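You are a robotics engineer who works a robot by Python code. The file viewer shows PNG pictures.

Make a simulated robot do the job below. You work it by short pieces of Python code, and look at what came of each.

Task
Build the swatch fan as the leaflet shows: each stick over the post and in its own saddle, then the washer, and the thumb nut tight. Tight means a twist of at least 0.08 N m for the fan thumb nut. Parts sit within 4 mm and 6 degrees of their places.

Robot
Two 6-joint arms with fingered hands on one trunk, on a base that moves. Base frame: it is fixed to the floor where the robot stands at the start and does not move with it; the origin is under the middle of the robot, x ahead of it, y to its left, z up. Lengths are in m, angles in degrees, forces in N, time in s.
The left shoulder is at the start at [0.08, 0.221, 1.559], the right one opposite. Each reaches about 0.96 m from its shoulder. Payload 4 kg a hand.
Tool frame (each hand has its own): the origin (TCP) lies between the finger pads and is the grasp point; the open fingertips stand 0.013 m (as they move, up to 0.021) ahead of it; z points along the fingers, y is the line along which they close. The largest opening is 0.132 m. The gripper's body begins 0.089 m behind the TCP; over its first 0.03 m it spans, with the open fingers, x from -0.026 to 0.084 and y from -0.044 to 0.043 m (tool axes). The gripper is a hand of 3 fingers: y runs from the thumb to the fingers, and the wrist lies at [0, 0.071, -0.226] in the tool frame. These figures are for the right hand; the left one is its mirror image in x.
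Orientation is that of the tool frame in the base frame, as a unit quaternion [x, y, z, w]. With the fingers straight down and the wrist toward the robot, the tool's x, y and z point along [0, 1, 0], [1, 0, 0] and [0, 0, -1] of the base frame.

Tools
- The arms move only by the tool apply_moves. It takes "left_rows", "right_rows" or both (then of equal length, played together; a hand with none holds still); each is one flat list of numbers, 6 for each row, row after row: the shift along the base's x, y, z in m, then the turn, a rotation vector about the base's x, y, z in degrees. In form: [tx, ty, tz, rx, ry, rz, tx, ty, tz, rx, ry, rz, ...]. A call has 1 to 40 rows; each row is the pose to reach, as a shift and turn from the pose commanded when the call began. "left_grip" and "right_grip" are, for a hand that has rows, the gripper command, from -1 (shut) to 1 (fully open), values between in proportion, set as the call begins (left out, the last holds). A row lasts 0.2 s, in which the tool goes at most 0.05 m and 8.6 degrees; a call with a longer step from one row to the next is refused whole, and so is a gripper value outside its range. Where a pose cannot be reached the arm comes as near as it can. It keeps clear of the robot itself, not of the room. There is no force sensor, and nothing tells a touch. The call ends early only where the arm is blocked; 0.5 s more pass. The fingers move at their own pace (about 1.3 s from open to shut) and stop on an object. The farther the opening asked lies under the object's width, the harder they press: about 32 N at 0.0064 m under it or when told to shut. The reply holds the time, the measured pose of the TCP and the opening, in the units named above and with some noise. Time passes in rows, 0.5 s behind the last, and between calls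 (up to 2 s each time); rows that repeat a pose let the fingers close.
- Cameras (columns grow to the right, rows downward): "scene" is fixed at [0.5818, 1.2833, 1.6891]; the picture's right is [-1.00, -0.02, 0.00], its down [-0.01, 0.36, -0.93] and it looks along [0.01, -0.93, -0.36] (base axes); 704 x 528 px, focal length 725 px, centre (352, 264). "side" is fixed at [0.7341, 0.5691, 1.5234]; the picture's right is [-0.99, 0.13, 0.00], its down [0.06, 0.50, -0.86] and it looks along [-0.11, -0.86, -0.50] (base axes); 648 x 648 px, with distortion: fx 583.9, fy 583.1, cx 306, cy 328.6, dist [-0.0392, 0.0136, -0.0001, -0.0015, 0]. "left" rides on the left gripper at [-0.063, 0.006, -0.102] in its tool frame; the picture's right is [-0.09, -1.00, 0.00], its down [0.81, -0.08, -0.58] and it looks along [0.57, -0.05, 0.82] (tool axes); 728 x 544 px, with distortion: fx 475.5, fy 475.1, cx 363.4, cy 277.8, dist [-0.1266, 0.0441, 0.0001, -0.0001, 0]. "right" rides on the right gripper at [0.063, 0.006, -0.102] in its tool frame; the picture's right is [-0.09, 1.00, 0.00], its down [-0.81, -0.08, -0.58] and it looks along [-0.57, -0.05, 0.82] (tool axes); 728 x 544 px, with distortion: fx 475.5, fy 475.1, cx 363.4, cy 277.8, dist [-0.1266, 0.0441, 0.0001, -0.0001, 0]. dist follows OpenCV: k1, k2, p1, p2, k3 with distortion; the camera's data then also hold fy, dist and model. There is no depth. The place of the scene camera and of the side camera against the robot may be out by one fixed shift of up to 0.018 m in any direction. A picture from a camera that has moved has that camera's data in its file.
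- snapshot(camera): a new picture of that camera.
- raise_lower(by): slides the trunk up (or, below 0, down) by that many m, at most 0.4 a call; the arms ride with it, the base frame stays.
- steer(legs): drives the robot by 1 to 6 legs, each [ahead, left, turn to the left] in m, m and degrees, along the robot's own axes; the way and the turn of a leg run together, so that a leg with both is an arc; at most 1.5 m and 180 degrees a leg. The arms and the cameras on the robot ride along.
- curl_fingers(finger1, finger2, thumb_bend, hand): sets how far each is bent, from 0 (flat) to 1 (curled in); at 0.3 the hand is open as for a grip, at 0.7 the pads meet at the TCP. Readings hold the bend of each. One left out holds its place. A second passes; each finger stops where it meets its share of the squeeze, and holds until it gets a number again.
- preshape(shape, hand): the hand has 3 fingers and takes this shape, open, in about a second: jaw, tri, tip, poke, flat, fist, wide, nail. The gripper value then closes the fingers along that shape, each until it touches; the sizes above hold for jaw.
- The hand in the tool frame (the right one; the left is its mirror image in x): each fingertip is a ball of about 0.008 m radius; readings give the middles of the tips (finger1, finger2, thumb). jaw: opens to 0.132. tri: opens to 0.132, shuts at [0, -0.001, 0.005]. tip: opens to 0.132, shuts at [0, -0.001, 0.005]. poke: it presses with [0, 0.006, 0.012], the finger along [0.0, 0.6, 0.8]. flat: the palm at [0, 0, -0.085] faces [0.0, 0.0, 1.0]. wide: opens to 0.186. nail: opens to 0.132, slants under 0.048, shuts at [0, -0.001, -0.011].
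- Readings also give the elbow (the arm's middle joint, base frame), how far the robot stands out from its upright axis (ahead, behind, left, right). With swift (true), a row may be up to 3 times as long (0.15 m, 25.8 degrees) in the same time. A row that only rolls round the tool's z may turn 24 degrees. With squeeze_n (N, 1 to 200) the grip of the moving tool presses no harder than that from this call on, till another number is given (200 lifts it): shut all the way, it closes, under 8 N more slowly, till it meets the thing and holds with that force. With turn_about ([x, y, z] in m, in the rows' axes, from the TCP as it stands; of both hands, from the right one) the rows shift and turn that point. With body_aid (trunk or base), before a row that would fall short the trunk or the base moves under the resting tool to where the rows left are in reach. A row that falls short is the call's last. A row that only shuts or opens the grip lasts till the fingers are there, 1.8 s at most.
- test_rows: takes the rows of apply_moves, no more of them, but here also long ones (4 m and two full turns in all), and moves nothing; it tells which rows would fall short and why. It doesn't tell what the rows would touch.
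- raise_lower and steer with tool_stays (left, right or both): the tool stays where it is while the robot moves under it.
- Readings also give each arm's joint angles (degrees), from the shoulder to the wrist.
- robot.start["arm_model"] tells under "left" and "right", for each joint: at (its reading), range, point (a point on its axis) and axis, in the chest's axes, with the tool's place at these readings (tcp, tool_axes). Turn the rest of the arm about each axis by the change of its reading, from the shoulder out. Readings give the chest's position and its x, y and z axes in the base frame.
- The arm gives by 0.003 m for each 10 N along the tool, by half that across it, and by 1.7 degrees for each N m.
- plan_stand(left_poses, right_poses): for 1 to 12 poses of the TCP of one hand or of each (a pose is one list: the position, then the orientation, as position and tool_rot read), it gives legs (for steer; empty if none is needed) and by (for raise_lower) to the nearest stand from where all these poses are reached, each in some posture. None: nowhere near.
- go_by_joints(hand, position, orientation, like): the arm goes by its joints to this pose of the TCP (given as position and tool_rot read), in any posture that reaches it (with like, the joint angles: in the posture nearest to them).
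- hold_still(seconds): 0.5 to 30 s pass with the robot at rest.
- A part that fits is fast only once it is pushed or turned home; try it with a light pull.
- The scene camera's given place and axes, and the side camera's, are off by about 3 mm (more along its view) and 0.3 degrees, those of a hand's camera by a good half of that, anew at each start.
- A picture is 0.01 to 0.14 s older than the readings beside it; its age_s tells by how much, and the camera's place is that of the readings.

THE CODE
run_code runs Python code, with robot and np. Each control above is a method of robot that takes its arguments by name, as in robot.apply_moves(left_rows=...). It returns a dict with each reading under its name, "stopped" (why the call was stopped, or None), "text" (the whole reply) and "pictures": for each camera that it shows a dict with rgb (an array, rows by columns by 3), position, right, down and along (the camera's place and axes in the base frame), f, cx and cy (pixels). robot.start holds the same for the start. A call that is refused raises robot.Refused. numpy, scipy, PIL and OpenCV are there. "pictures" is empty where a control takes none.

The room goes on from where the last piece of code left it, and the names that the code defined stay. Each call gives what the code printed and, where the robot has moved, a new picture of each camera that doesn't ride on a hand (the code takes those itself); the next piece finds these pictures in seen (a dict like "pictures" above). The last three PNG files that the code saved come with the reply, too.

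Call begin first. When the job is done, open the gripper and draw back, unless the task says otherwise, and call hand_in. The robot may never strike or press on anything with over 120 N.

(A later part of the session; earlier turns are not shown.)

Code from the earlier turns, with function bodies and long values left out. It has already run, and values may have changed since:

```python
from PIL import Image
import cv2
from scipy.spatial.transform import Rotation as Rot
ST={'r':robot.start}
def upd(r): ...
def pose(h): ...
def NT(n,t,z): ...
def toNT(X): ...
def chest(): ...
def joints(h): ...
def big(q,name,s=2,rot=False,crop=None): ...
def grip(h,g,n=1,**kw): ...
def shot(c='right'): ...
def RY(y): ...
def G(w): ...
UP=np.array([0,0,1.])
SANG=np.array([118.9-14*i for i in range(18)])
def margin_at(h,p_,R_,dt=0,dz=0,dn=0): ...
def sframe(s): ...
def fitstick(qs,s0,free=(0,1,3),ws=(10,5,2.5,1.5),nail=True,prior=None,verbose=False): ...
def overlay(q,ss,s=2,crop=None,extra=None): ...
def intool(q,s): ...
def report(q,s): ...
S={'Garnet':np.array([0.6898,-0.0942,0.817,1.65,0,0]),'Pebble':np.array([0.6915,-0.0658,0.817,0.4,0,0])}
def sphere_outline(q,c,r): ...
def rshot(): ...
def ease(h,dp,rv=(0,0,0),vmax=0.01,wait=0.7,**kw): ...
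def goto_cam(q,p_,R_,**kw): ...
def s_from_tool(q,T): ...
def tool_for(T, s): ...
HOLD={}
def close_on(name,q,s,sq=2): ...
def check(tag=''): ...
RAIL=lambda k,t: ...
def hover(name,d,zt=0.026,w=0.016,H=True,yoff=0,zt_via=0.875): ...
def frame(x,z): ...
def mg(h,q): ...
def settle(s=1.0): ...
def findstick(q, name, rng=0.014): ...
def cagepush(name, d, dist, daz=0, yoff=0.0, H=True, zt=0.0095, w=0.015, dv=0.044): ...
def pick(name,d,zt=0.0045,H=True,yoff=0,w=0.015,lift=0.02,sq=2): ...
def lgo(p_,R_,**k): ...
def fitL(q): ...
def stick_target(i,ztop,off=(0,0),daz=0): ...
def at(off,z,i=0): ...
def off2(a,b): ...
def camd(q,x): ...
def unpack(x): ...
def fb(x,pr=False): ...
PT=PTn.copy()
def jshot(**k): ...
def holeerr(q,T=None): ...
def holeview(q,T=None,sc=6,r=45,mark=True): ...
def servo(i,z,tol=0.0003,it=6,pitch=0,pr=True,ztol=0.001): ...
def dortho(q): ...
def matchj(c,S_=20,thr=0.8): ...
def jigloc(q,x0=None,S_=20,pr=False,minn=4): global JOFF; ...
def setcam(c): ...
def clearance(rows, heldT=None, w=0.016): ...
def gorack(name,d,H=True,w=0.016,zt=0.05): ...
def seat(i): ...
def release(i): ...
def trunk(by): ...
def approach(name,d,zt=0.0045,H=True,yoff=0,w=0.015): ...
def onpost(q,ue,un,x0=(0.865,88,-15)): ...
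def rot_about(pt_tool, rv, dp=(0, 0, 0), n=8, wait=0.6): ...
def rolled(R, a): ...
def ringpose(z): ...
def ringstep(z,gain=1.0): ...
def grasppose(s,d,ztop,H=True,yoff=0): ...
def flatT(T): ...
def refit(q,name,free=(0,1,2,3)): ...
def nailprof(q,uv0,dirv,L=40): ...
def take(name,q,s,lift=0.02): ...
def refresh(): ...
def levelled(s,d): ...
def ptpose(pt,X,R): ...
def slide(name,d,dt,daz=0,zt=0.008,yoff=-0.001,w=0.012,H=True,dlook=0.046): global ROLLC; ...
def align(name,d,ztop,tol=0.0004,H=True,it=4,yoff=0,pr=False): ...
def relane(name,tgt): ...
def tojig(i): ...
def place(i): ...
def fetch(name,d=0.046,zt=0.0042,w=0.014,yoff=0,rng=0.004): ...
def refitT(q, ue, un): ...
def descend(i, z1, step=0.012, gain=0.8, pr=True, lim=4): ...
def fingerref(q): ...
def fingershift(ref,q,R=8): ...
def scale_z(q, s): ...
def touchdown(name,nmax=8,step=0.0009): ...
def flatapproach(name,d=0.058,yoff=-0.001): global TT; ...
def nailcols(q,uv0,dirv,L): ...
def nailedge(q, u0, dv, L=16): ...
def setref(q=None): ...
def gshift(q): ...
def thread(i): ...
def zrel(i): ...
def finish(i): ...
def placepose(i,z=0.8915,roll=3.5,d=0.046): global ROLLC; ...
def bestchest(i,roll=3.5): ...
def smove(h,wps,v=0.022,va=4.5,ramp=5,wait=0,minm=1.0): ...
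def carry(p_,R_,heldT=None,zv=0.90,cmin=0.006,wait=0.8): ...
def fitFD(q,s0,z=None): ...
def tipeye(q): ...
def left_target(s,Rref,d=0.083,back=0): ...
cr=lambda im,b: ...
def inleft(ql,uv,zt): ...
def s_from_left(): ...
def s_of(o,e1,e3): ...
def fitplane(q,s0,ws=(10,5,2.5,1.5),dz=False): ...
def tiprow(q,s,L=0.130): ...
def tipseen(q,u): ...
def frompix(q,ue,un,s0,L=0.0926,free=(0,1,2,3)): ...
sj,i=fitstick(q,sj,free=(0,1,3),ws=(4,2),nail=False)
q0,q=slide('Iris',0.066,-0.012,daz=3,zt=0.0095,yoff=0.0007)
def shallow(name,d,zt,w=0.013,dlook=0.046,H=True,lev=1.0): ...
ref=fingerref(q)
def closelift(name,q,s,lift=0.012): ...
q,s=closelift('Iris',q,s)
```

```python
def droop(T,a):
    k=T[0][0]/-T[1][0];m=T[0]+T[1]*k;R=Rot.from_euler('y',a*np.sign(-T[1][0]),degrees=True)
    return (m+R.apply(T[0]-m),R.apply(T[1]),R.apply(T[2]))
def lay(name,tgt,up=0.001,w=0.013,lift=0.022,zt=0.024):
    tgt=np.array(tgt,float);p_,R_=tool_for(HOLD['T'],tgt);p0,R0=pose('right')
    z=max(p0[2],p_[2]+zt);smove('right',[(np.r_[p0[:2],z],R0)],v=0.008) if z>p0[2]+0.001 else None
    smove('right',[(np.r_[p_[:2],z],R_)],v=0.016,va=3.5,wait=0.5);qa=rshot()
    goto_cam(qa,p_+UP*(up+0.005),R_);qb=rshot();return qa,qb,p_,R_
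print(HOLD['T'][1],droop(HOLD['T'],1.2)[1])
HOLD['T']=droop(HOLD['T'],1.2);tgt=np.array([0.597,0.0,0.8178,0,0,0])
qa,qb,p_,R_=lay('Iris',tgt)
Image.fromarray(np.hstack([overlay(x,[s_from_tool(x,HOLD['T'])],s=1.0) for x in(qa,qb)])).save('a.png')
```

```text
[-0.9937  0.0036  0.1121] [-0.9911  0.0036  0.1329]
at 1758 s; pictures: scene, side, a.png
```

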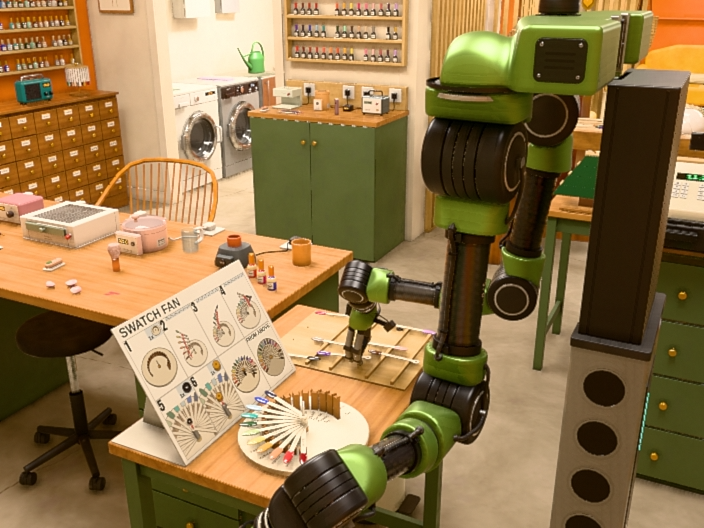

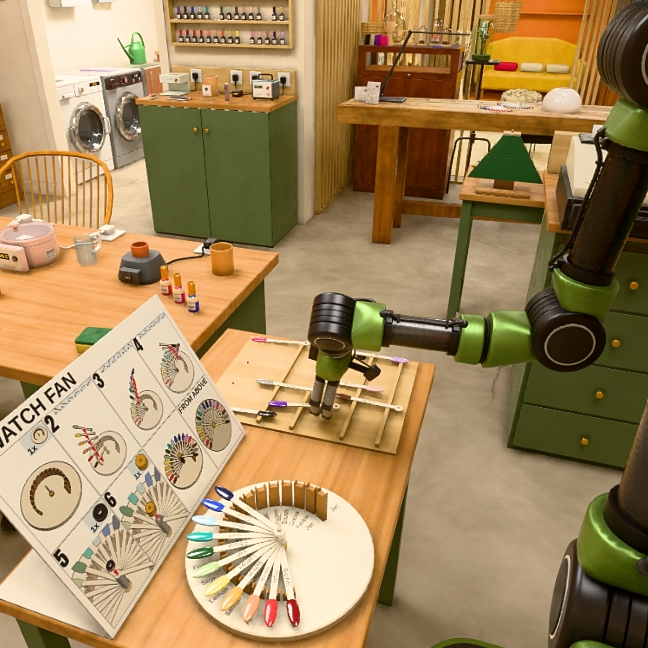

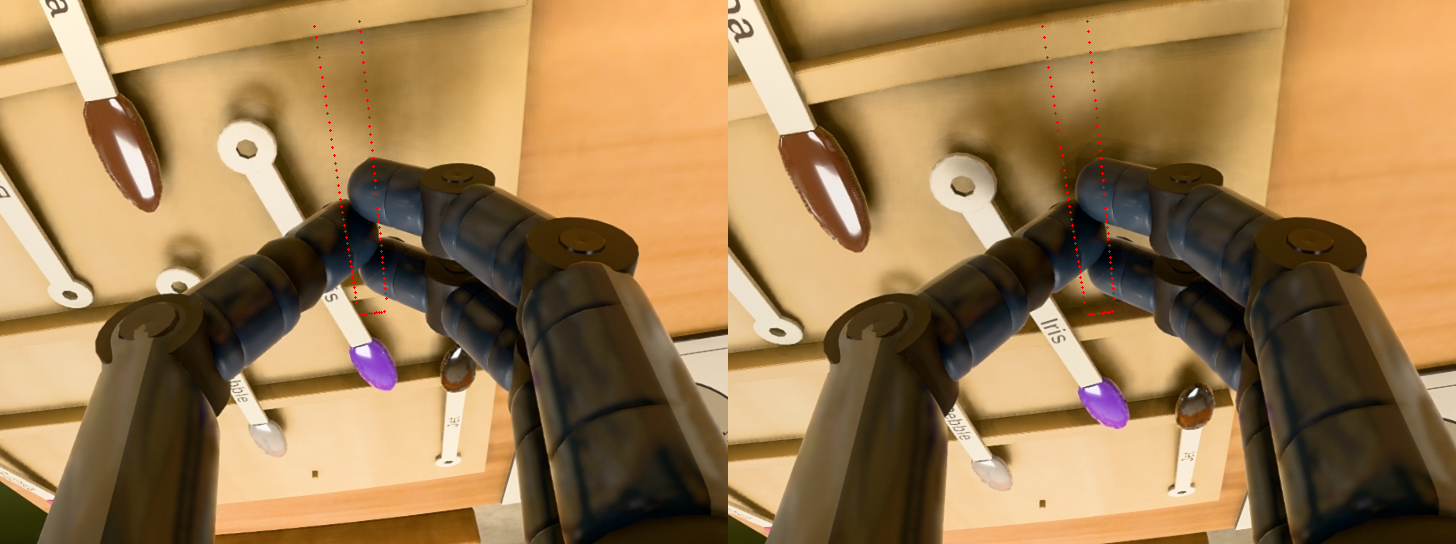

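```python
HOLD.clear();ease('right',(0,0,0.03),wait=0);grip('right',G(0.014),n=3)
s0=frompix(qb,(963-728,184),(1095-728,383),[0.65,-0.03,0.818,15,0,0],free=(0,1,3));print(s0)
S['Iris']=s0;hover('Iris',0.046,zt=0.035,w=0.014);q=rshot();s,i=findstick(q,'Iris',0.004);print(s,i)
s5,i=fitstick(q,s,free=(0,1,2,3,4),ws=(3,1.5));print(s5,i)
Image.fromarray(overlay(q,[s],s=1.5,extra=[NT(RAIL(k,t_),t_,0.8158) for k in(3,4) for t_ in np.arange(-0.06,0.05,0.005)])).save('a.png')
```

```text
[ 0.6442 -0.0295  0.818  15.3188  0.      0.    ]
[ 0.6423 -0.0304  0.8185 14.3904  0.      0.    ] {'n': [22, 30, 78, 10], 'med': [-0.52, 0.34, -0.08, 0.16], 'mad': 0.2}
[ 0.6421 -0.0305  0.8209 14.3924 -1.3009  0.    ] {'n': [22, 29, 78, 10], 'med': [0.0, 0.13, 0.05, 0.01], 'mad': 0.12}
at 1764 s; pictures: scene, side, a.png
```

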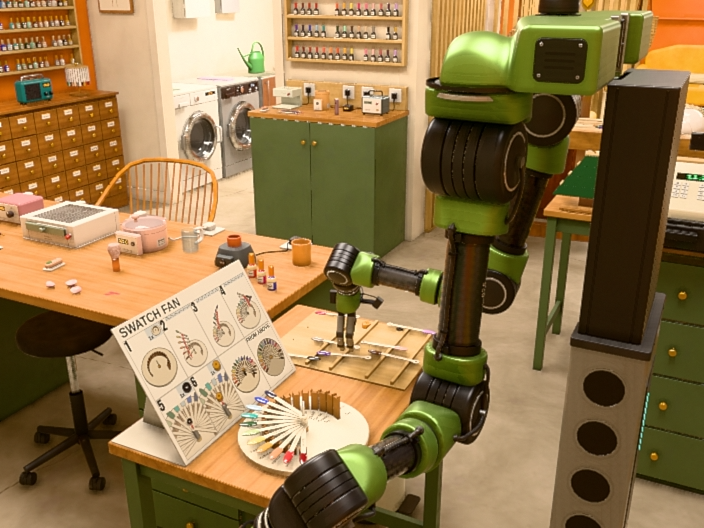

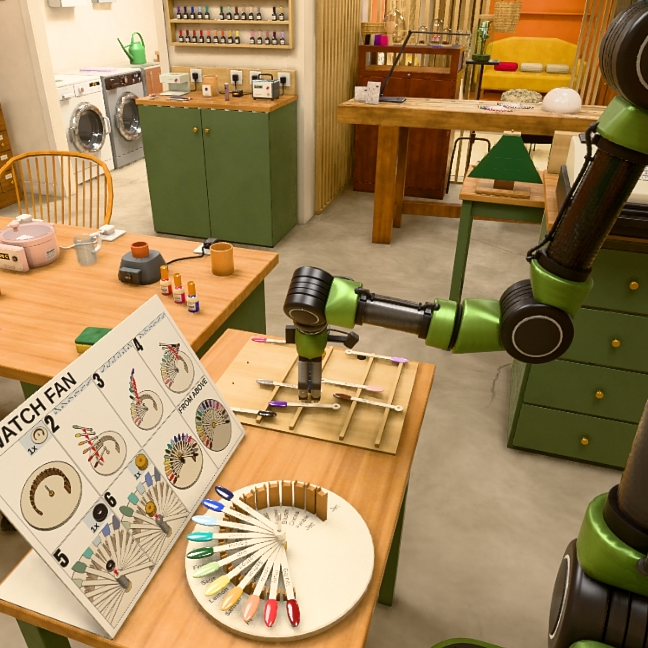

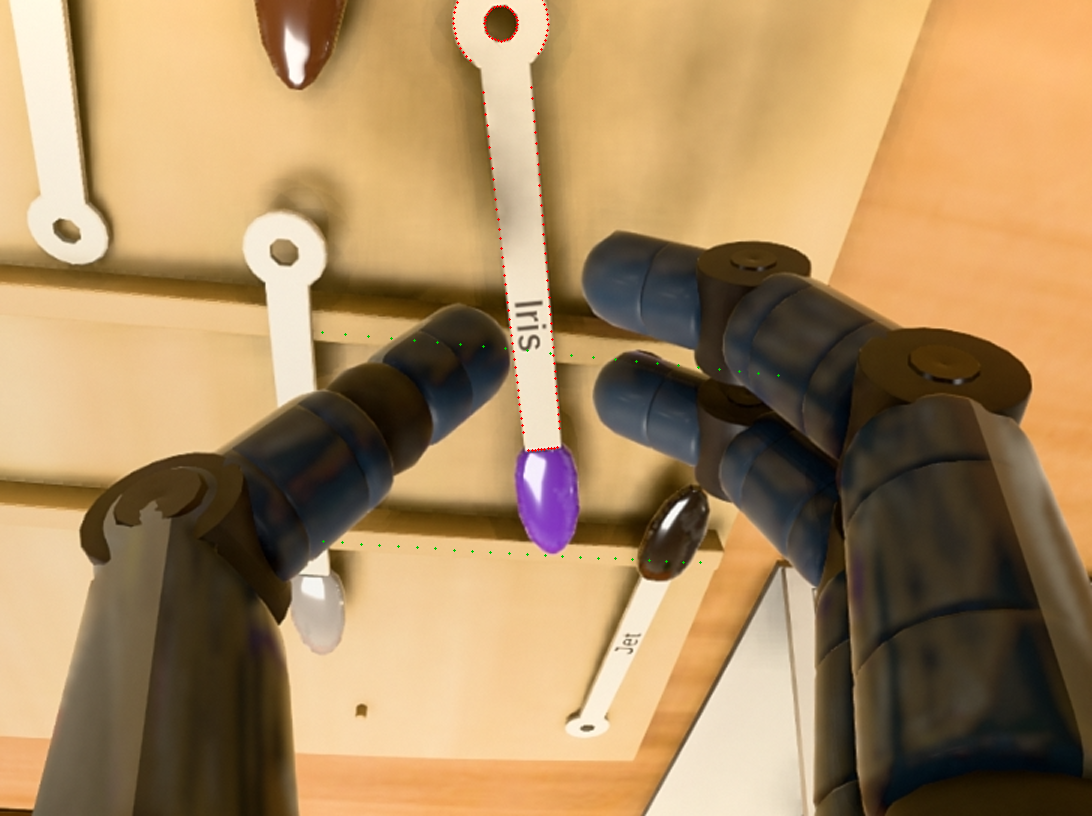

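```python
q,s=approach('Iris',0.0455,0.0042,w=0.014);q,s=take('Iris',q,s);Image.fromarray(overlay(q,[s],s=1.0)).save('c.png')
```

```text
hole in tool mm [45.7 -1.5 17.1] mid y,z [-1.14 17.04] yaw 0.41 pitch 0.11
aligned [ 0.6438 -0.03    0.8182 14.4343  0.    ] hole in tool mm [46.1 -1.   4.1] mid y,z [-0.99  4.14] yaw -0.04 pitch -0.03
closed mad0.15 t 1774.2 w 0.0065 hole [46.7 -2.3  2.7] mid [1.9 3.2] yaw 5.1 pitch -0.6 roll -3.7 [ 11.8  14.3 -11.1]
hole in tool mm [46.6 -2.3  3.1] mid y,z [1.9  3.36] yaw 5.14 pitch -0.36
now    mad0.20 t 1777.9 w 0.0067 hole [46.7 -1.9  2.9] mid [1.8 3.3] yaw 4.5 pitch -0.5 roll -3.8 [ 11.8  14.3 -11.1]
hole in tool mm [46.6 -1.9  3.3] mid y,z [1.75 3.52] yaw 4.5 pitch -0.3
at 1778 s; pictures: scene, side, c.png
```

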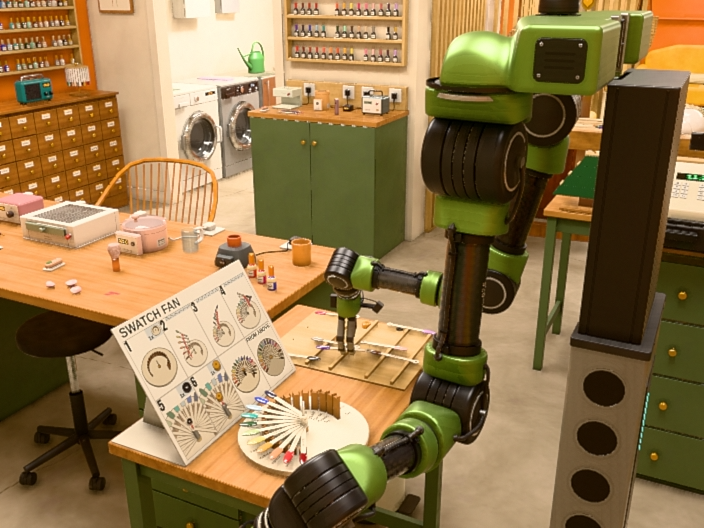

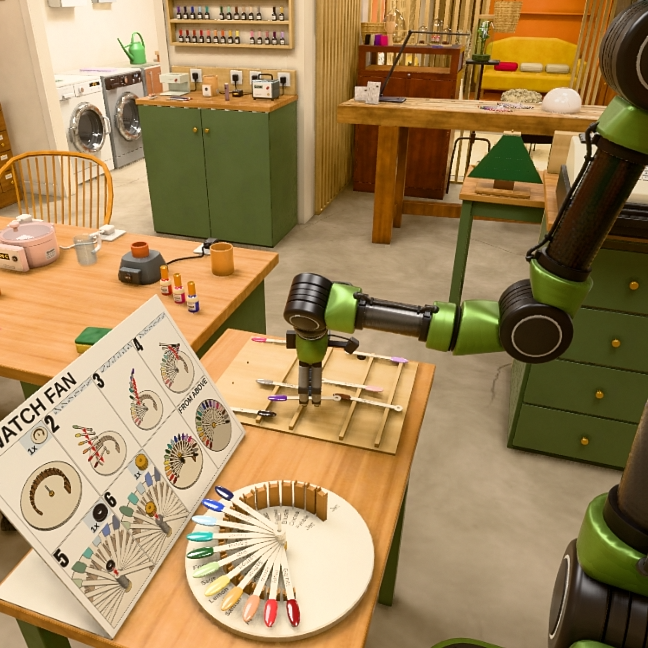

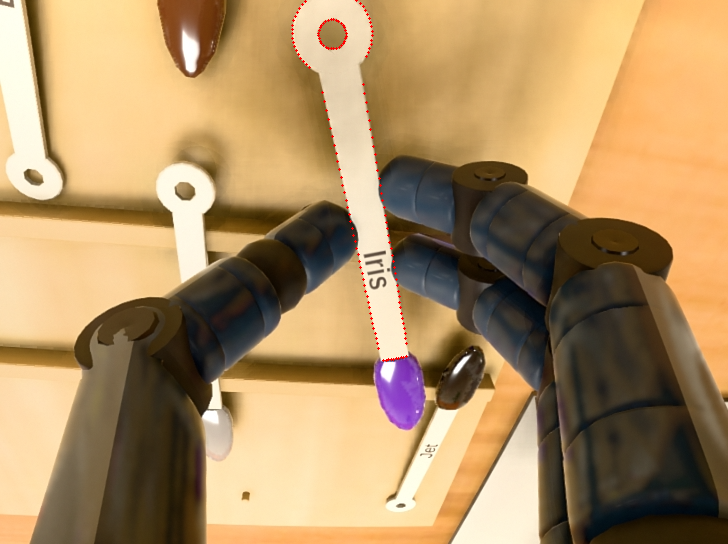

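```python
HOLD['z']=0.8180
im=relane('Iris',[0.596,-0.005,0.818,0,0,0]);S['Iris'][0]+=0.002
trunk(1.555-chest()[0][2])
q=rshot();s,i=findstick(q,'Iris',0.004);print(s,i)
q,s=approach('Iris',0.046,0.0042,w=0.014);q,s=take('Iris',q,s);Image.fromarray(np.hstack([im,overlay(q,[s],s=1.0)])).save('c.png')
```

```text
over   mad0.17 t 1784.4 w 0.0067 hole [46.7 -1.9  2.8] mid [1.8 3.2] yaw 4.5 pitch -0.6 roll -3.8 [ 11.8  14.3 -11.1]
put Iris [ 0.5972 -0.0058  0.8171 -0.0492  0.      0.    ] {'n': [30, 32, 78, 10], 'med': [-0.61, 0.49, 0.12, 0.08], 'mad': 0.22}
chest [0.1773 0.2203 1.5541] [ 0.6444 -0.0071  0.8613] [ -7.3   3.7   0.   77.6 -35.2 -89.6 -75.1]
[ 0.5963 -0.0058  0.819  -0.1448  0.      0.    ] {'n': [22, 32, 78, 10], 'med': [-0.52, 0.26, -0.07, 0.18], 'mad': 0.14}
hole in tool mm [45.8 -1.3 17.9] mid y,z [-1.09 18.06] yaw 0.22 pitch -0.17
aligned [ 0.5977 -0.0068  0.8186 -0.1493  0.    ] hole in tool mm [46.1 -0.7  4.8] mid y,z [-0.5   4.67] yaw 0.24 pitch 0.21
closed mad0.21 t 1801.3 w 0.0055 hole [46.2  2.1  2.7] mid [0.7 3.4] yaw -1.8 pitch -0.8 roll -5.6 [ 12.4  11.8 -12. ]
hole in tool mm [46.1  2.   4.7] mid y,z [0.66 4.42] yaw -1.72 pitch 0.33
now    mad0.26 t 1804.9 w 0.0069 hole [46.2  2.5  3.8] mid [0.5 3.1] yaw -2.6 pitch 0.8 roll -3.5 [ 12.4  11.  -12. ]
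hole in tool mm [46.   2.5  5.8] mid y,z [0.43 4.18] yaw -2.52 pitch 2.0
at 1805 s; pictures: scene, side, c.png
```

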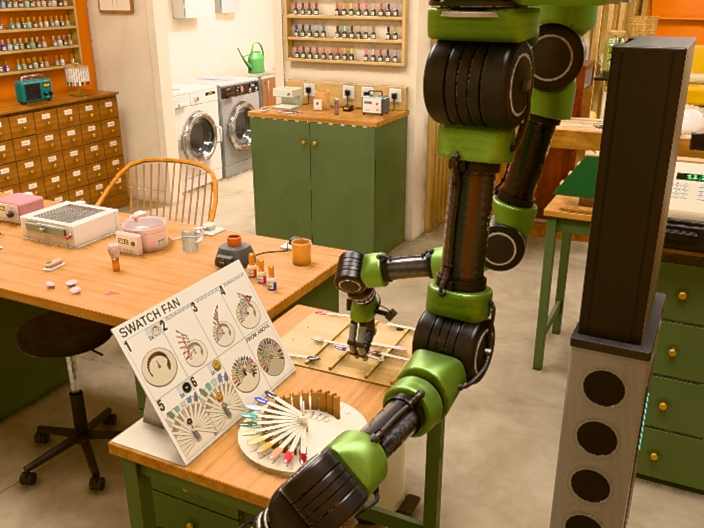

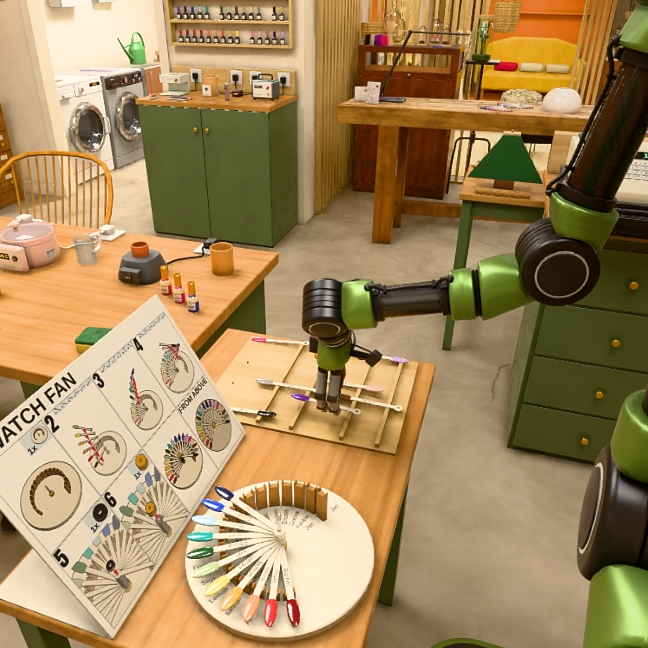

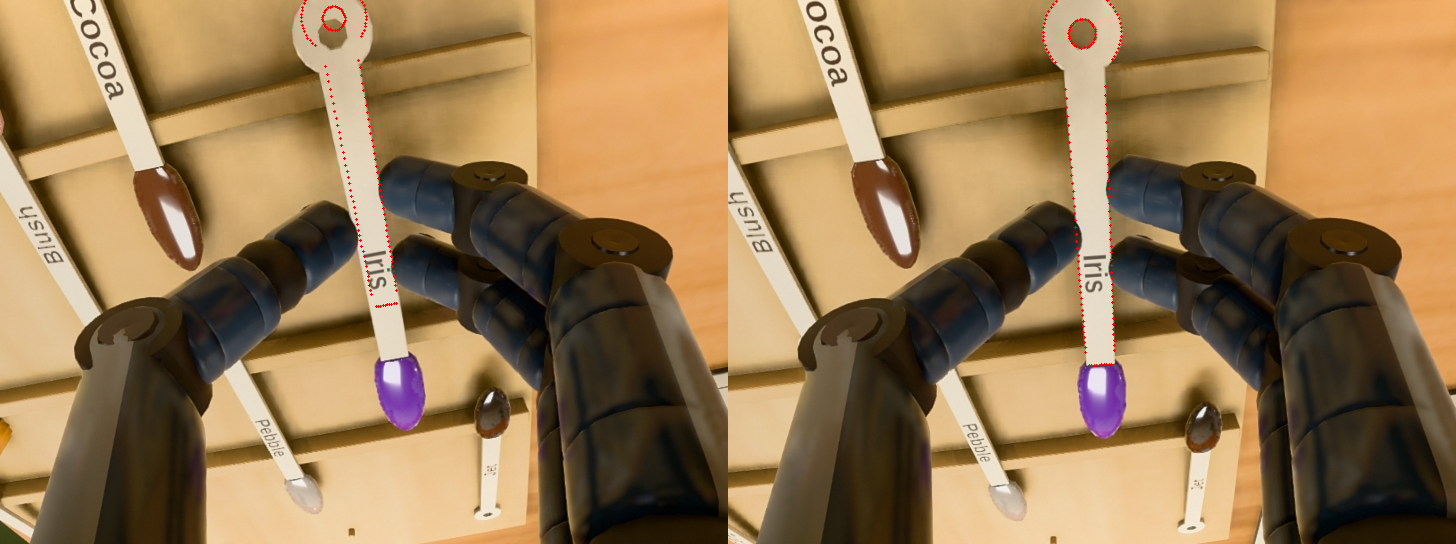

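```python
tgt=S['Iris'].copy();p_,R_=tool_for(HOLD['T'],tgt);goto_cam(rshot(),p_+UP*0.003,R_)
for k in range(5):
    q,s6=check('watch ');settle(2)
```

```text
watch  mad0.18 t 1807.1 w 0.0064 hole [46.2  1.4  1.7] mid [0.5 3.7] yaw -1.1 pitch -2.4 roll -4.2 [ 10.8  11.  -12. ]
watch  mad0.14 t 1809.1 w 0.0064 hole [46.2  1.4  1.8] mid [0.5 3.2] yaw -1.0 pitch -1.6 roll -4.2 [ 10.8  11.  -12. ]
watch  mad0.15 t 1811.1 w 0.0064 hole [46.2  1.4  1.9] mid [0.5 3.2] yaw -1.0 pitch -1.6 roll -4.2 [ 10.8  11.  -12. ]
watch  mad0.15 t 1813.1 w 0.0064 hole [46.2  1.4  1.9] mid [0.5 3.2] yaw -1.0 pitch -1.6 roll -4.3 [ 10.8  11.  -12. ]
watch  mad0.14 t 1815.1 w 0.0064 hole [46.2  1.4  1.8] mid [0.5 3.2] yaw -1.0 pitch -1.6 roll -4.3 [ 10.8  11.  -12. ]
at 1817 s; pictures: scene, side
```

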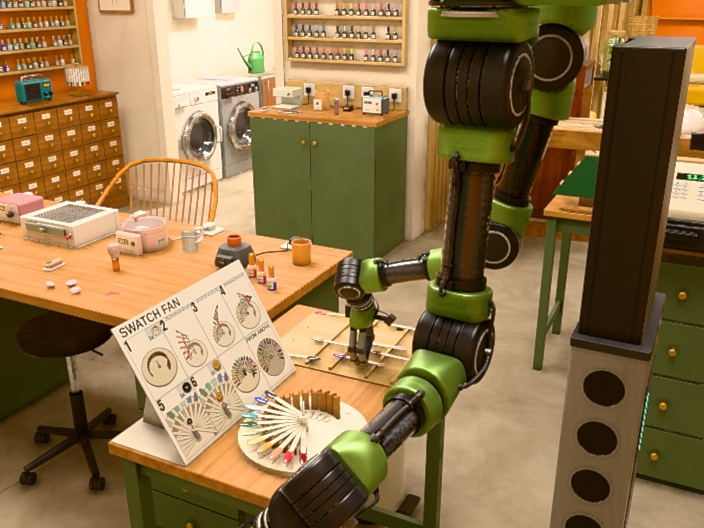

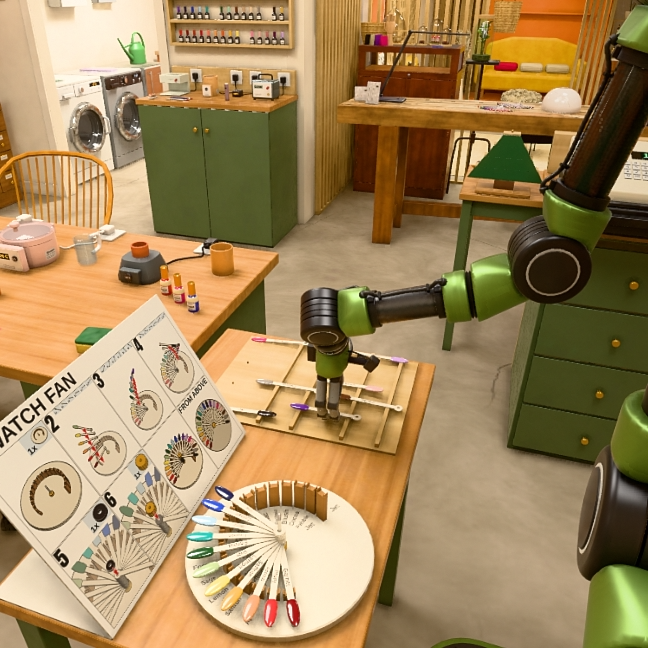

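```python
def steady(n=5):
    last=None
    for k in range(n):
        q,s6=check('steady');cur=np.r_[HOLD['T6'][0]*1000,np.array(ST['r']['right_fingertips'])[:,1]*1000]
        if last is not None and np.abs(cur-last)[[0,1,3,4,5]].max()<0.15 and abs(cur[2]-last[2])<0.5: return
        last=cur;settle(2)
    raise RuntimeError('not steady')
def take(name,q,s,lift=0.02):
    HOLD['z']=s[2];q,s=close_on(name,q,s,2);HOLD['T0']=HOLD['T'];HOLD['T60']=HOLD['T6']
    ease('right',(0,0,0.004),wait=1.0);steady()
    ease('right',(0,0,lift-0.004));steady();return refresh()
ease('right',(0,0,0.017));steady();q,s=refresh();print(chest()[0][2])
q=place(11)
```

```text
steady mad0.22 t 1819.3 w 0.0045 hole [46.2  1.7  4.1] mid [0.2 3.8] yaw -1.9 pitch 0.3 roll -3.1 [ 12.1  11.  -12.2]
steady mad0.28 t 1821.3 w 0.0041 hole [46.2  0.6  2.3] mid [0.4 4.4] yaw -0.2 pitch -2.6 roll -3.3 [ 11.4  10.6 -12.2]
steady mad0.22 t 1823.3 w 0.004 hole [46.2  1.2  2.6] mid [0.4 3.8] yaw -1.0 pitch -1.6 roll -2.2 [ 11.4  10.6 -12.2]
steady mad0.22 t 1825.3 w 0.004 hole [46.2  1.2  2.5] mid [0.4 3.8] yaw -1.0 pitch -1.6 roll -2.3 [ 11.4  10.6 -12.2]
now    mad0.21 t 1825.3 w 0.004 hole [46.2  1.2  2.5] mid [0.4 3.8] yaw -1.0 pitch -1.6 roll -2.3 [ 11.4  10.6 -12.2]
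hole in tool mm [46.   1.1  4.5] mid y,z [0.35 4.89] yaw -0.92 pitch -0.44
1.5541
carry z 0.920 turn -36 tilt 14 clear (0.0082, 19) margin 3.9
grip shift [0.24 2.5  1.  ]
   err mm [-3.38  0.32] z 0.9036 daz 0.3 pitch -0.0 n 12
   err mm [ 0.3  -0.02] z 0.8917 daz 0.3 pitch -0.0 n 12
   z 0.8812 (0.2) err [ 0.36 -0.01] daz 0.3 shift [-15.4  12.    0.1] n 8
Traceback (most recent call last):
  File "code240", line 13, in <module>
    q=place(11)
  File "code157", line 8, in place
    q=tojig(i);q,ims=thread(i);g=gshift(q)
                     ~~~~~~^^^
  File "code175", line 23, in thread
    q,ims=descend(i,0.881,step=0.011,gain=0.6,lim=4)
          ~~~~~~~^^^^^^^^^^^^^^^^^^^^^^^^^^^^^^^^^^^
  File "code160", line 13, in descend
    if np.abs(g[:2]).max()>lim: big(q,'err.png',1.5);raise RuntimeError('stick moved in grip')
                                                     ^^^^^^^^^^^^^^^^^^^^^^^^^^^^^^^^^^^^^^^^^
RuntimeError: stick moved in grip
at 1838 s; pictures: scene, side, err.png
```

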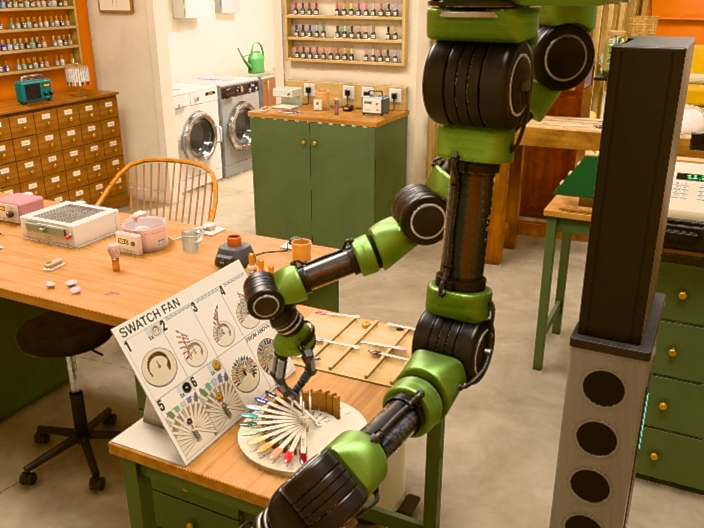

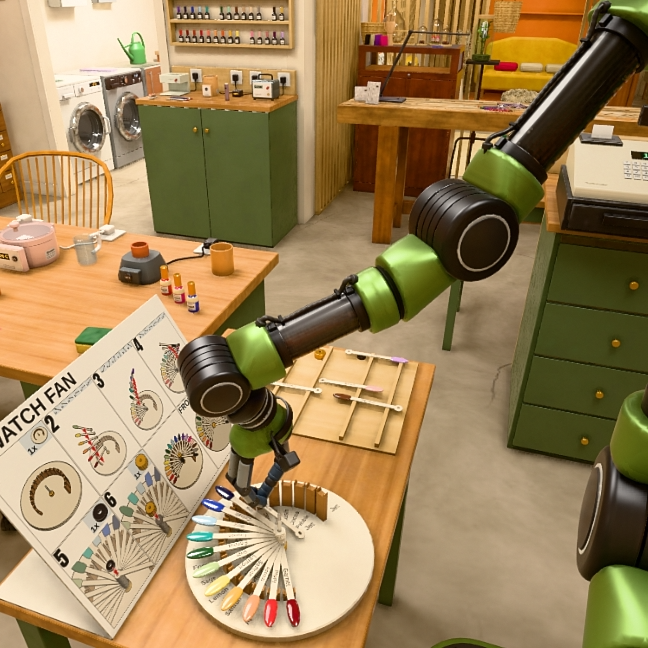

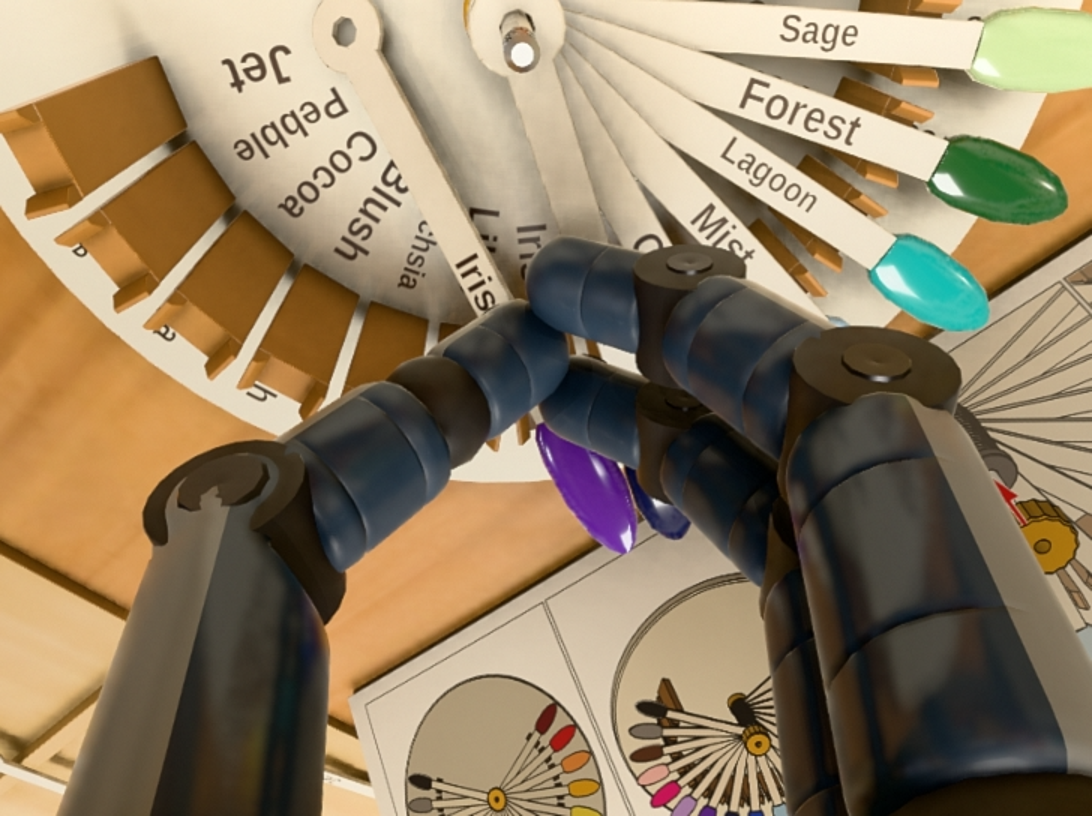

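```python
HOLD.clear();qe=jshot()
ease('right',(0,0,0.022),wait=0);grip('right',G(0.03),n=3);settle(0.5)
q=jshot(pr=True);big(q,'a.png',1.8)
im=shot('side')['rgb'][450:600,180:380];Image.fromarray(cv2.resize(im,None,fx=6,fy=6,interpolation=cv2.INTER_CUBIC)).save('b.png')
```

```text
jig n 9 e 0.02 [-1.2  3.1  0.6] [ 0.1  -0.06  0.06]
at 1841 s; pictures: scene, side, a.png, b.png
```

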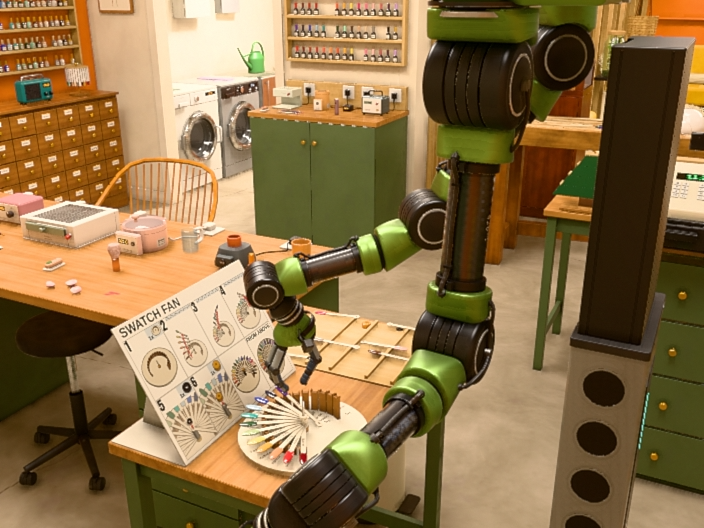

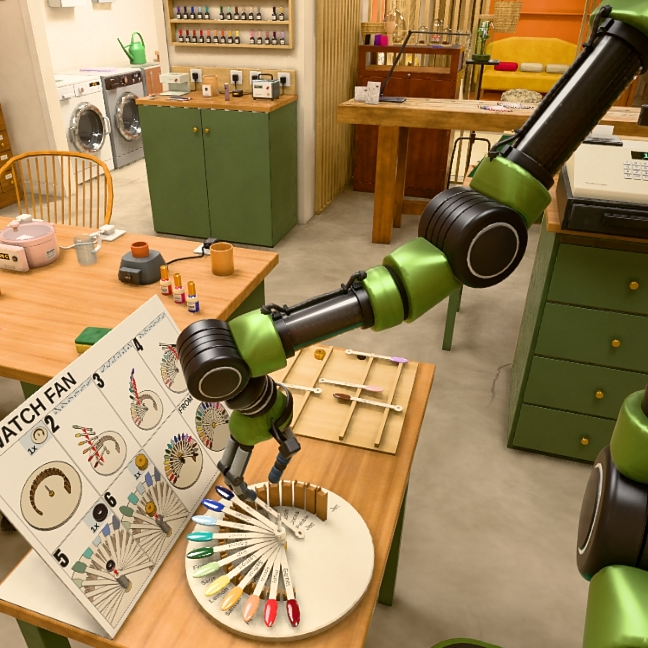

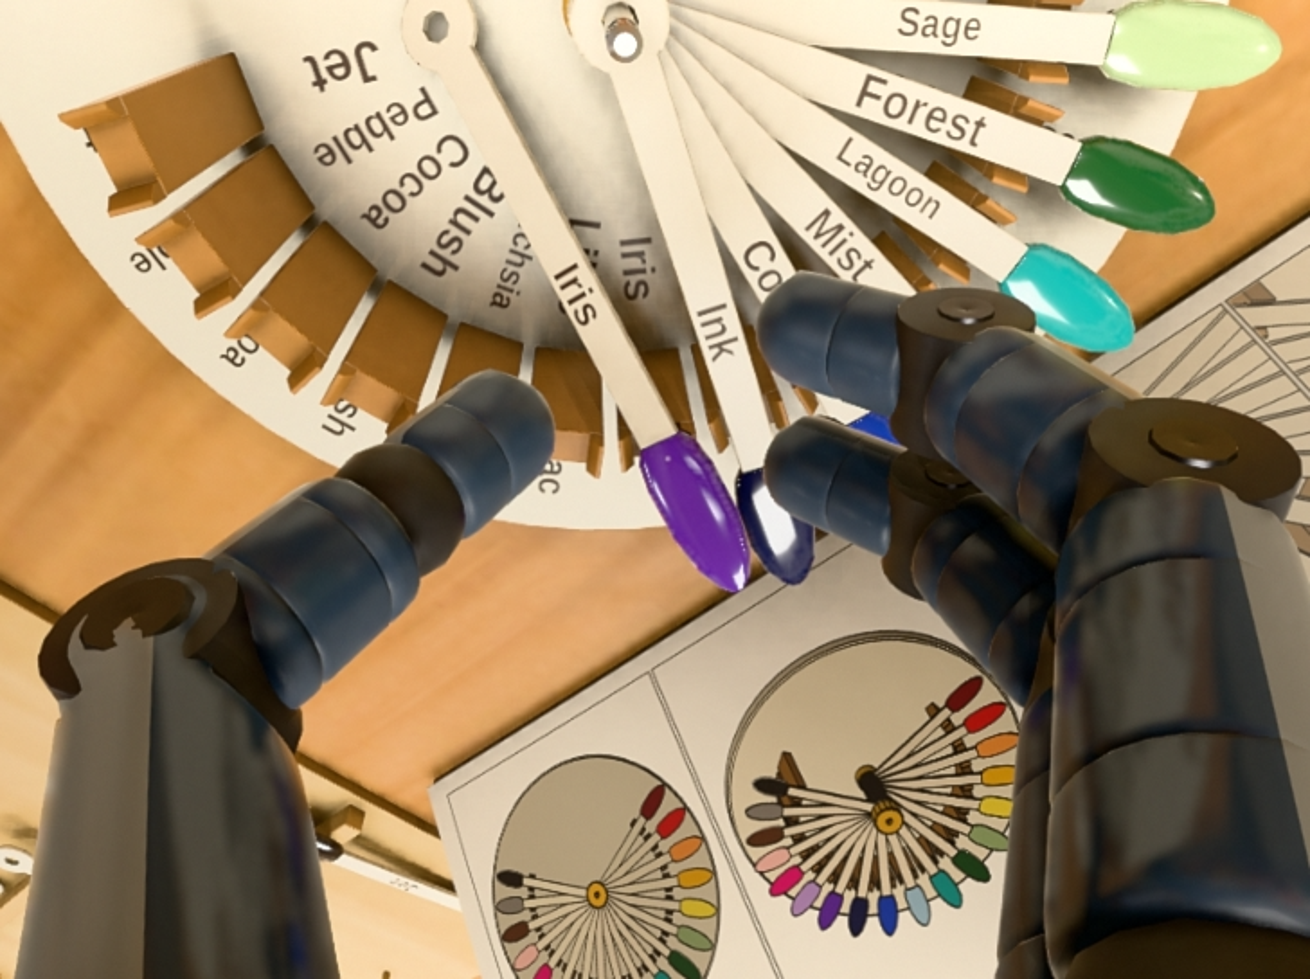

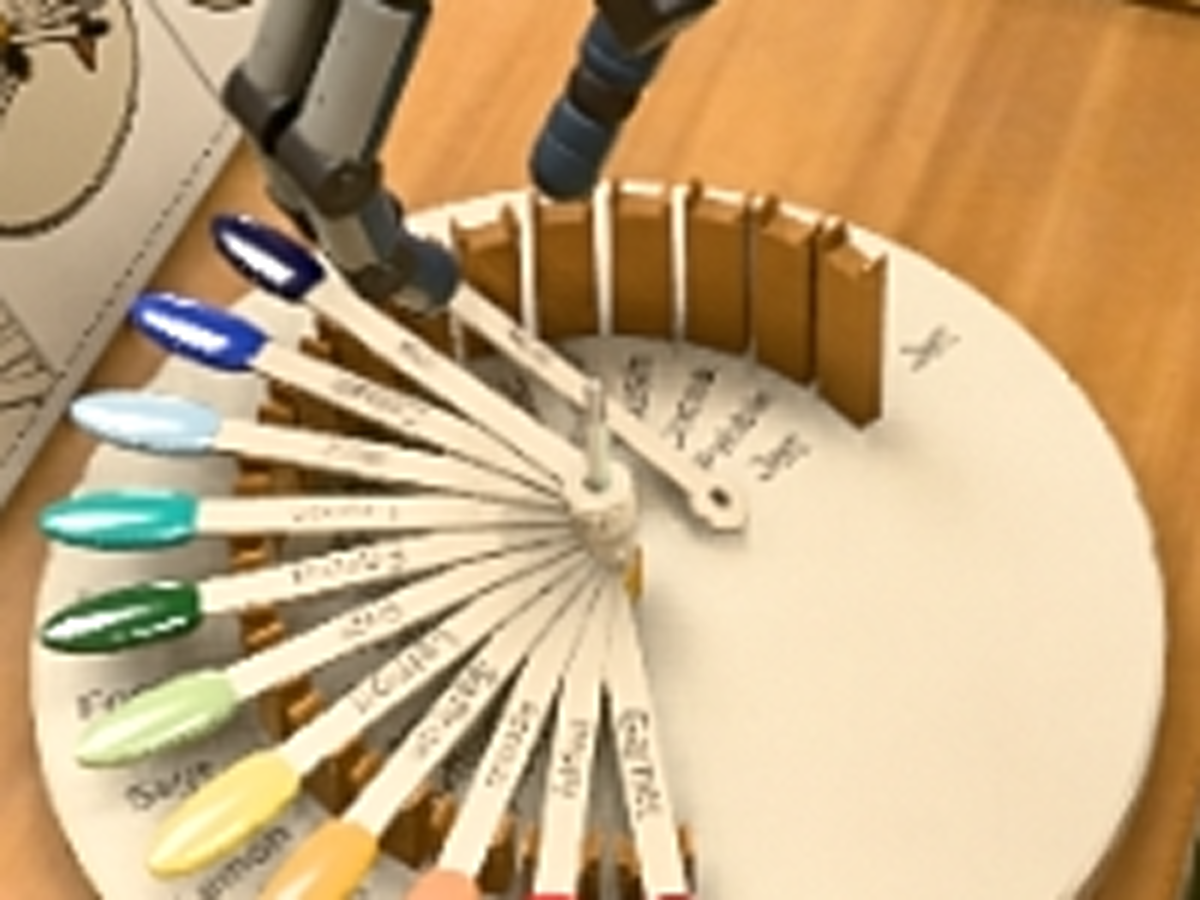

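```python
s0=frompix(q,(435/1.8,26/1.8),(660/1.8,441/1.8),[0.62,0.27,0.8245,-15,24,0],free=(0,1,3,4));print(s0)
s,i=fitstick([q,qe],s0,free=(0,1,3,4),ws=(6,3));print(s,i)
s,i=fitstick([q,qe],s,free=(0,1,2,3,4,5),ws=(3,1.5));print(s,i)
o,e1,e2,e3=sframe(s)
for d in(-0.0095,0,0.034,0.046,0.058,0.07,0.08,0.0926,0.128):
    P_=o+e1*d;r=toNT(P_-PT);print(d,toNT(P_),'r %.4f az %.1f'%(np.hypot(*r[:2]),np.degrees(np.arctan2(r[1],r[0]))))
print([(j,round(SANG[j],1),round(seat(j),4)) for j in range(9,18)])
Image.fromarray(overlay(q,[s],s=1.8)).save('a.png');SI=s.copy()
```

```text
[  0.6059   0.2813   0.8245 -10.7795  20.2282   0.    ]
[  0.6058   0.2812   0.8245 -10.8072  19.5072   0.    ] {'n': [4, 64, 107, 11], 'med': [2.32, -0.14, 0.32, 0.1], 'mad': 0.5}
[  0.6058   0.2811   0.8238 -10.9386  20.6519  12.6625] {'n': [4, 64, 106, 12], 'med': [1.37, 0.14, 0.02, 0.05], 'mad': 0.15}
-0.0095 [0.5971 0.2828 0.8204] r 0.0391 az -136.8
0 [0.6058 0.2811 0.8238] r 0.0346 az -124.8
0.034 [0.6371 0.2751 0.8358] r 0.0364 az -71.6
0.046 [0.6481 0.273  0.84  ] r 0.0430 az -58.4
0.058 [0.6591 0.2708 0.8442] r 0.0513 az -49.1
0.07 [0.6701 0.2687 0.8485] r 0.0605 az -42.5
0.08 [0.6793 0.2669 0.852 ] r 0.0686 az -38.4
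0.0926 [0.6909 0.2647 0.8564] r 0.0793 az -34.5
0.128 [0.7234 0.2584 0.8689] r 0.1104 az -27.6
[(9, np.float64(-7.1), 0.8479), (10, np.float64(-21.1), 0.8503), (11, np.float64(-35.1), 0.8527), (12, np.float64(-49.1), 0.8551), (13, np.float64(-63.1), 0.8575), (14, np.float64(-77.1), 0.8599), (15, np.float64(-91.1), 0.8623), (16, np.float64(-105.1), 0.8647), (17, np.float64(-119.1), 0.8671)]
at 1841 s; pictures: a.png
```

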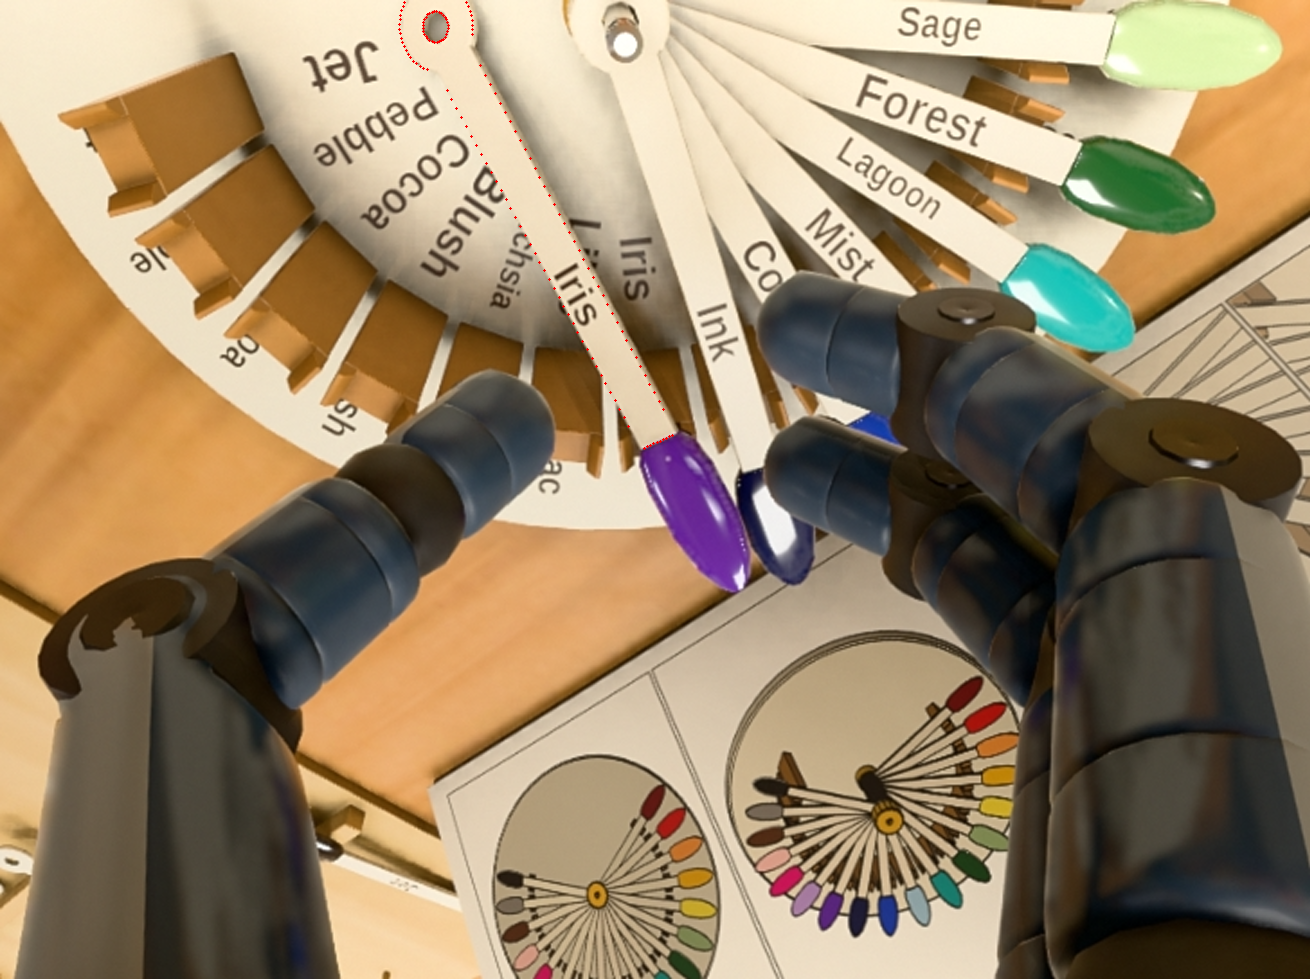

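```python
ease('right',(0,0,0.03),vmax=0.02,wait=0)
print([round(margin_at('right',NT(n_,0.285,0.83),RY(169),dz=dz)[0]) for n_ in(0.606,0.51) for dz in(0,-0.04,-0.08)])
carry(NT(0.59,0.28,0.93),RY(169),zv=0.93,wait=0.3)
r=upd(robot.preshape(shape='poke',hand='right'));settle(0.5);print(np.array(r['right_fingertips'])*1000,r['right_bend'],joints('right'))
q=rshot();Image.fromarray(overlay(q,[SI],s=1.5,extra=np.vstack([sphere_outline(q,q['tp']+q['TR']@c_,0.008) for c_ in q['tips']]))).save('a.png')
im=shot('side')['rgb'][350:600,180:430];Image.fromarray(cv2.resize(im,None,fx=4,fy=4,interpolation=cv2.INTER_CUBIC)).save('b.png')
```

```text
time_s: 1842.7
left_position: [0.697, 0.5997, 0.9186]
left_tool_rot: [-0.594, 0.804, 0.008, 0.028]
left_gripper_width: 0.015
left_shape: jaw
left_bend: [0.65, 0.66, 0.65]
left_fingertips: [[-0.0124, 0.0161, 0.0063], [0.0123, 0.0166, 0.0055], [-0.0009, -0.0168, 0.0034]]
left_joint angles: [85.0, 0.0, 0.0, 90.4, 40.0, -78.7, 98.8]
left_elbow: [0.4434, 0.3159, 1.1793]
right_position: [0.723, -0.0385, 0.9251]
right_tool_rot: [0.499, 0.866, 0.024, 0.019]
right_gripper_width: 0.0311
right_shape: jaw
right_bend: [0.61, 0.61, 0.6]
right_fingertips: [[0.0118, 0.0233, 0.006], [-0.0124, 0.0221, 0.005], [-0.0009, -0.0232, 0.0039]]
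right_joint angles: [-36.9, 29.6, 0.0, 51.6, -12.9, -115.4, -21.1]
right_elbow: [0.4434, -0.0755, 1.2504]
right hand out of reach, approached as far as the arm can: row 6 (row 6: joint 5 at its end (1 is at the shoulder); short by 0.006 m and 0.0 degrees)
right joints allow a turn about the tool's z of: [0.0, -150.0]
trunk travel left (down, up): [-0.806, 0.034]
robot x, y, heading: [0.2455, 0.1217, -26.4]
stands out: [0.587, 0.29, 0.707, 0.319]
chest position: [0.2568, 0.1211, 1.5538]
chest axes: [[0.898, -0.4399, -0.0017], [0.4399, 0.898, -0.0016], [0.0022, 0.0007, 1.0]]
Traceback (most recent call last):
  File "code243", line 1, in <module>
    ease('right',(0,0,0.03),vmax=0.02,wait=0)
    ~~~~^^^^^^^^^^^^^^^^^^^^^^^^^^^^^^^^^^^^^
  File "code44", line 12, in ease
    if r['stopped'] or 'out of reach' in r['text']: print(r['text']);raise RuntimeError('stopped')
                                                                     ^^^^^^^^^^^^^^^^^^^^^^^^^^^^^
RuntimeError: stopped
at 1843 s; pictures: scene, side
```

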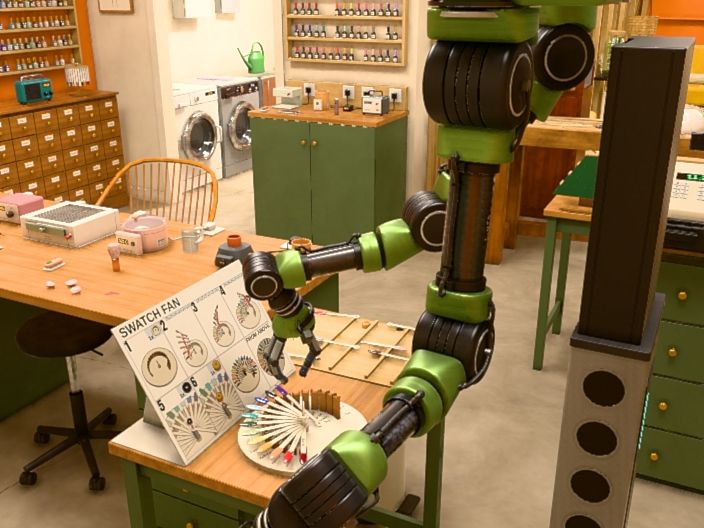

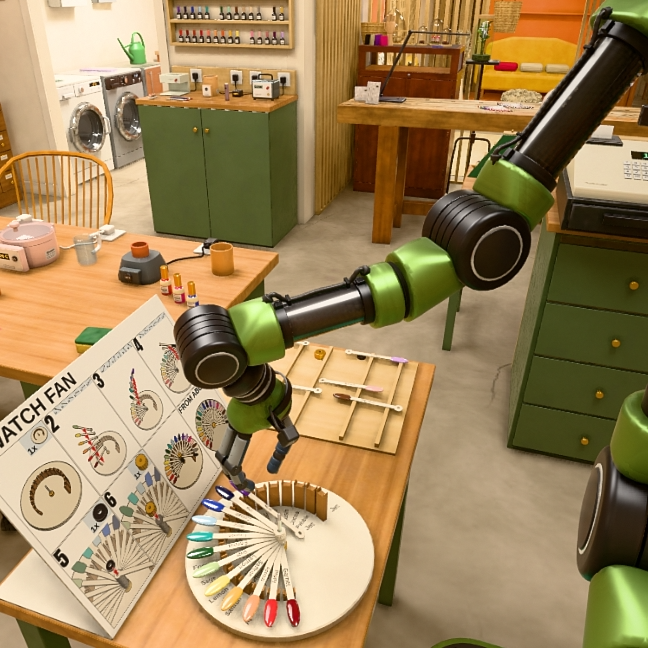

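```python
print([round(margin_at('right',NT(n_,0.285,0.83),RY(169),dz=dz)[0]) for n_ in(0.606,0.51) for dz in(0,-0.04,-0.08)])
p0,R0=pose('right');smove('right',[(NT(0.65,0.28,0.925),rolled(RY(90),6))],minm=-1)
carry(NT(0.59,0.28,0.93),RY(169),zv=0.925,wait=0.3)
r=upd(robot.preshape(shape='poke',hand='right'));settle(0.5);print(np.array(r['right_fingertips'])*1000,r['right_bend'],joints('right'))
q=rshot();Image.fromarray(overlay(q,[SI],s=1.5,extra=np.vstack([sphere_outline(q,q['tp']+q['TR']@c_,0.008) for c_ in q['tips']]))).save('a.png')
im=shot('side')['rgb'][350:600,180:430];Image.fromarray(cv2.resize(im,None,fx=4,fy=4,interpolation=cv2.INTER_CUBIC)).save('b.png')
```

```text
[53, 52, 47, 49, 44, 39]
carry z 0.925 turn 79 tilt 0 clear (0.0233, 0) margin 9.9
[[ 12.4  13.  -19.3]
 [-12.2  12.9 -20.2]
 [  0.3  25.5 -10.8]] [0.74, 0.74, 0.7] [ -48.     2.2    0.    90.2  -35.2  -72.5 -116.2]
at 1851 s; pictures: scene, side, a.png, b.png
```

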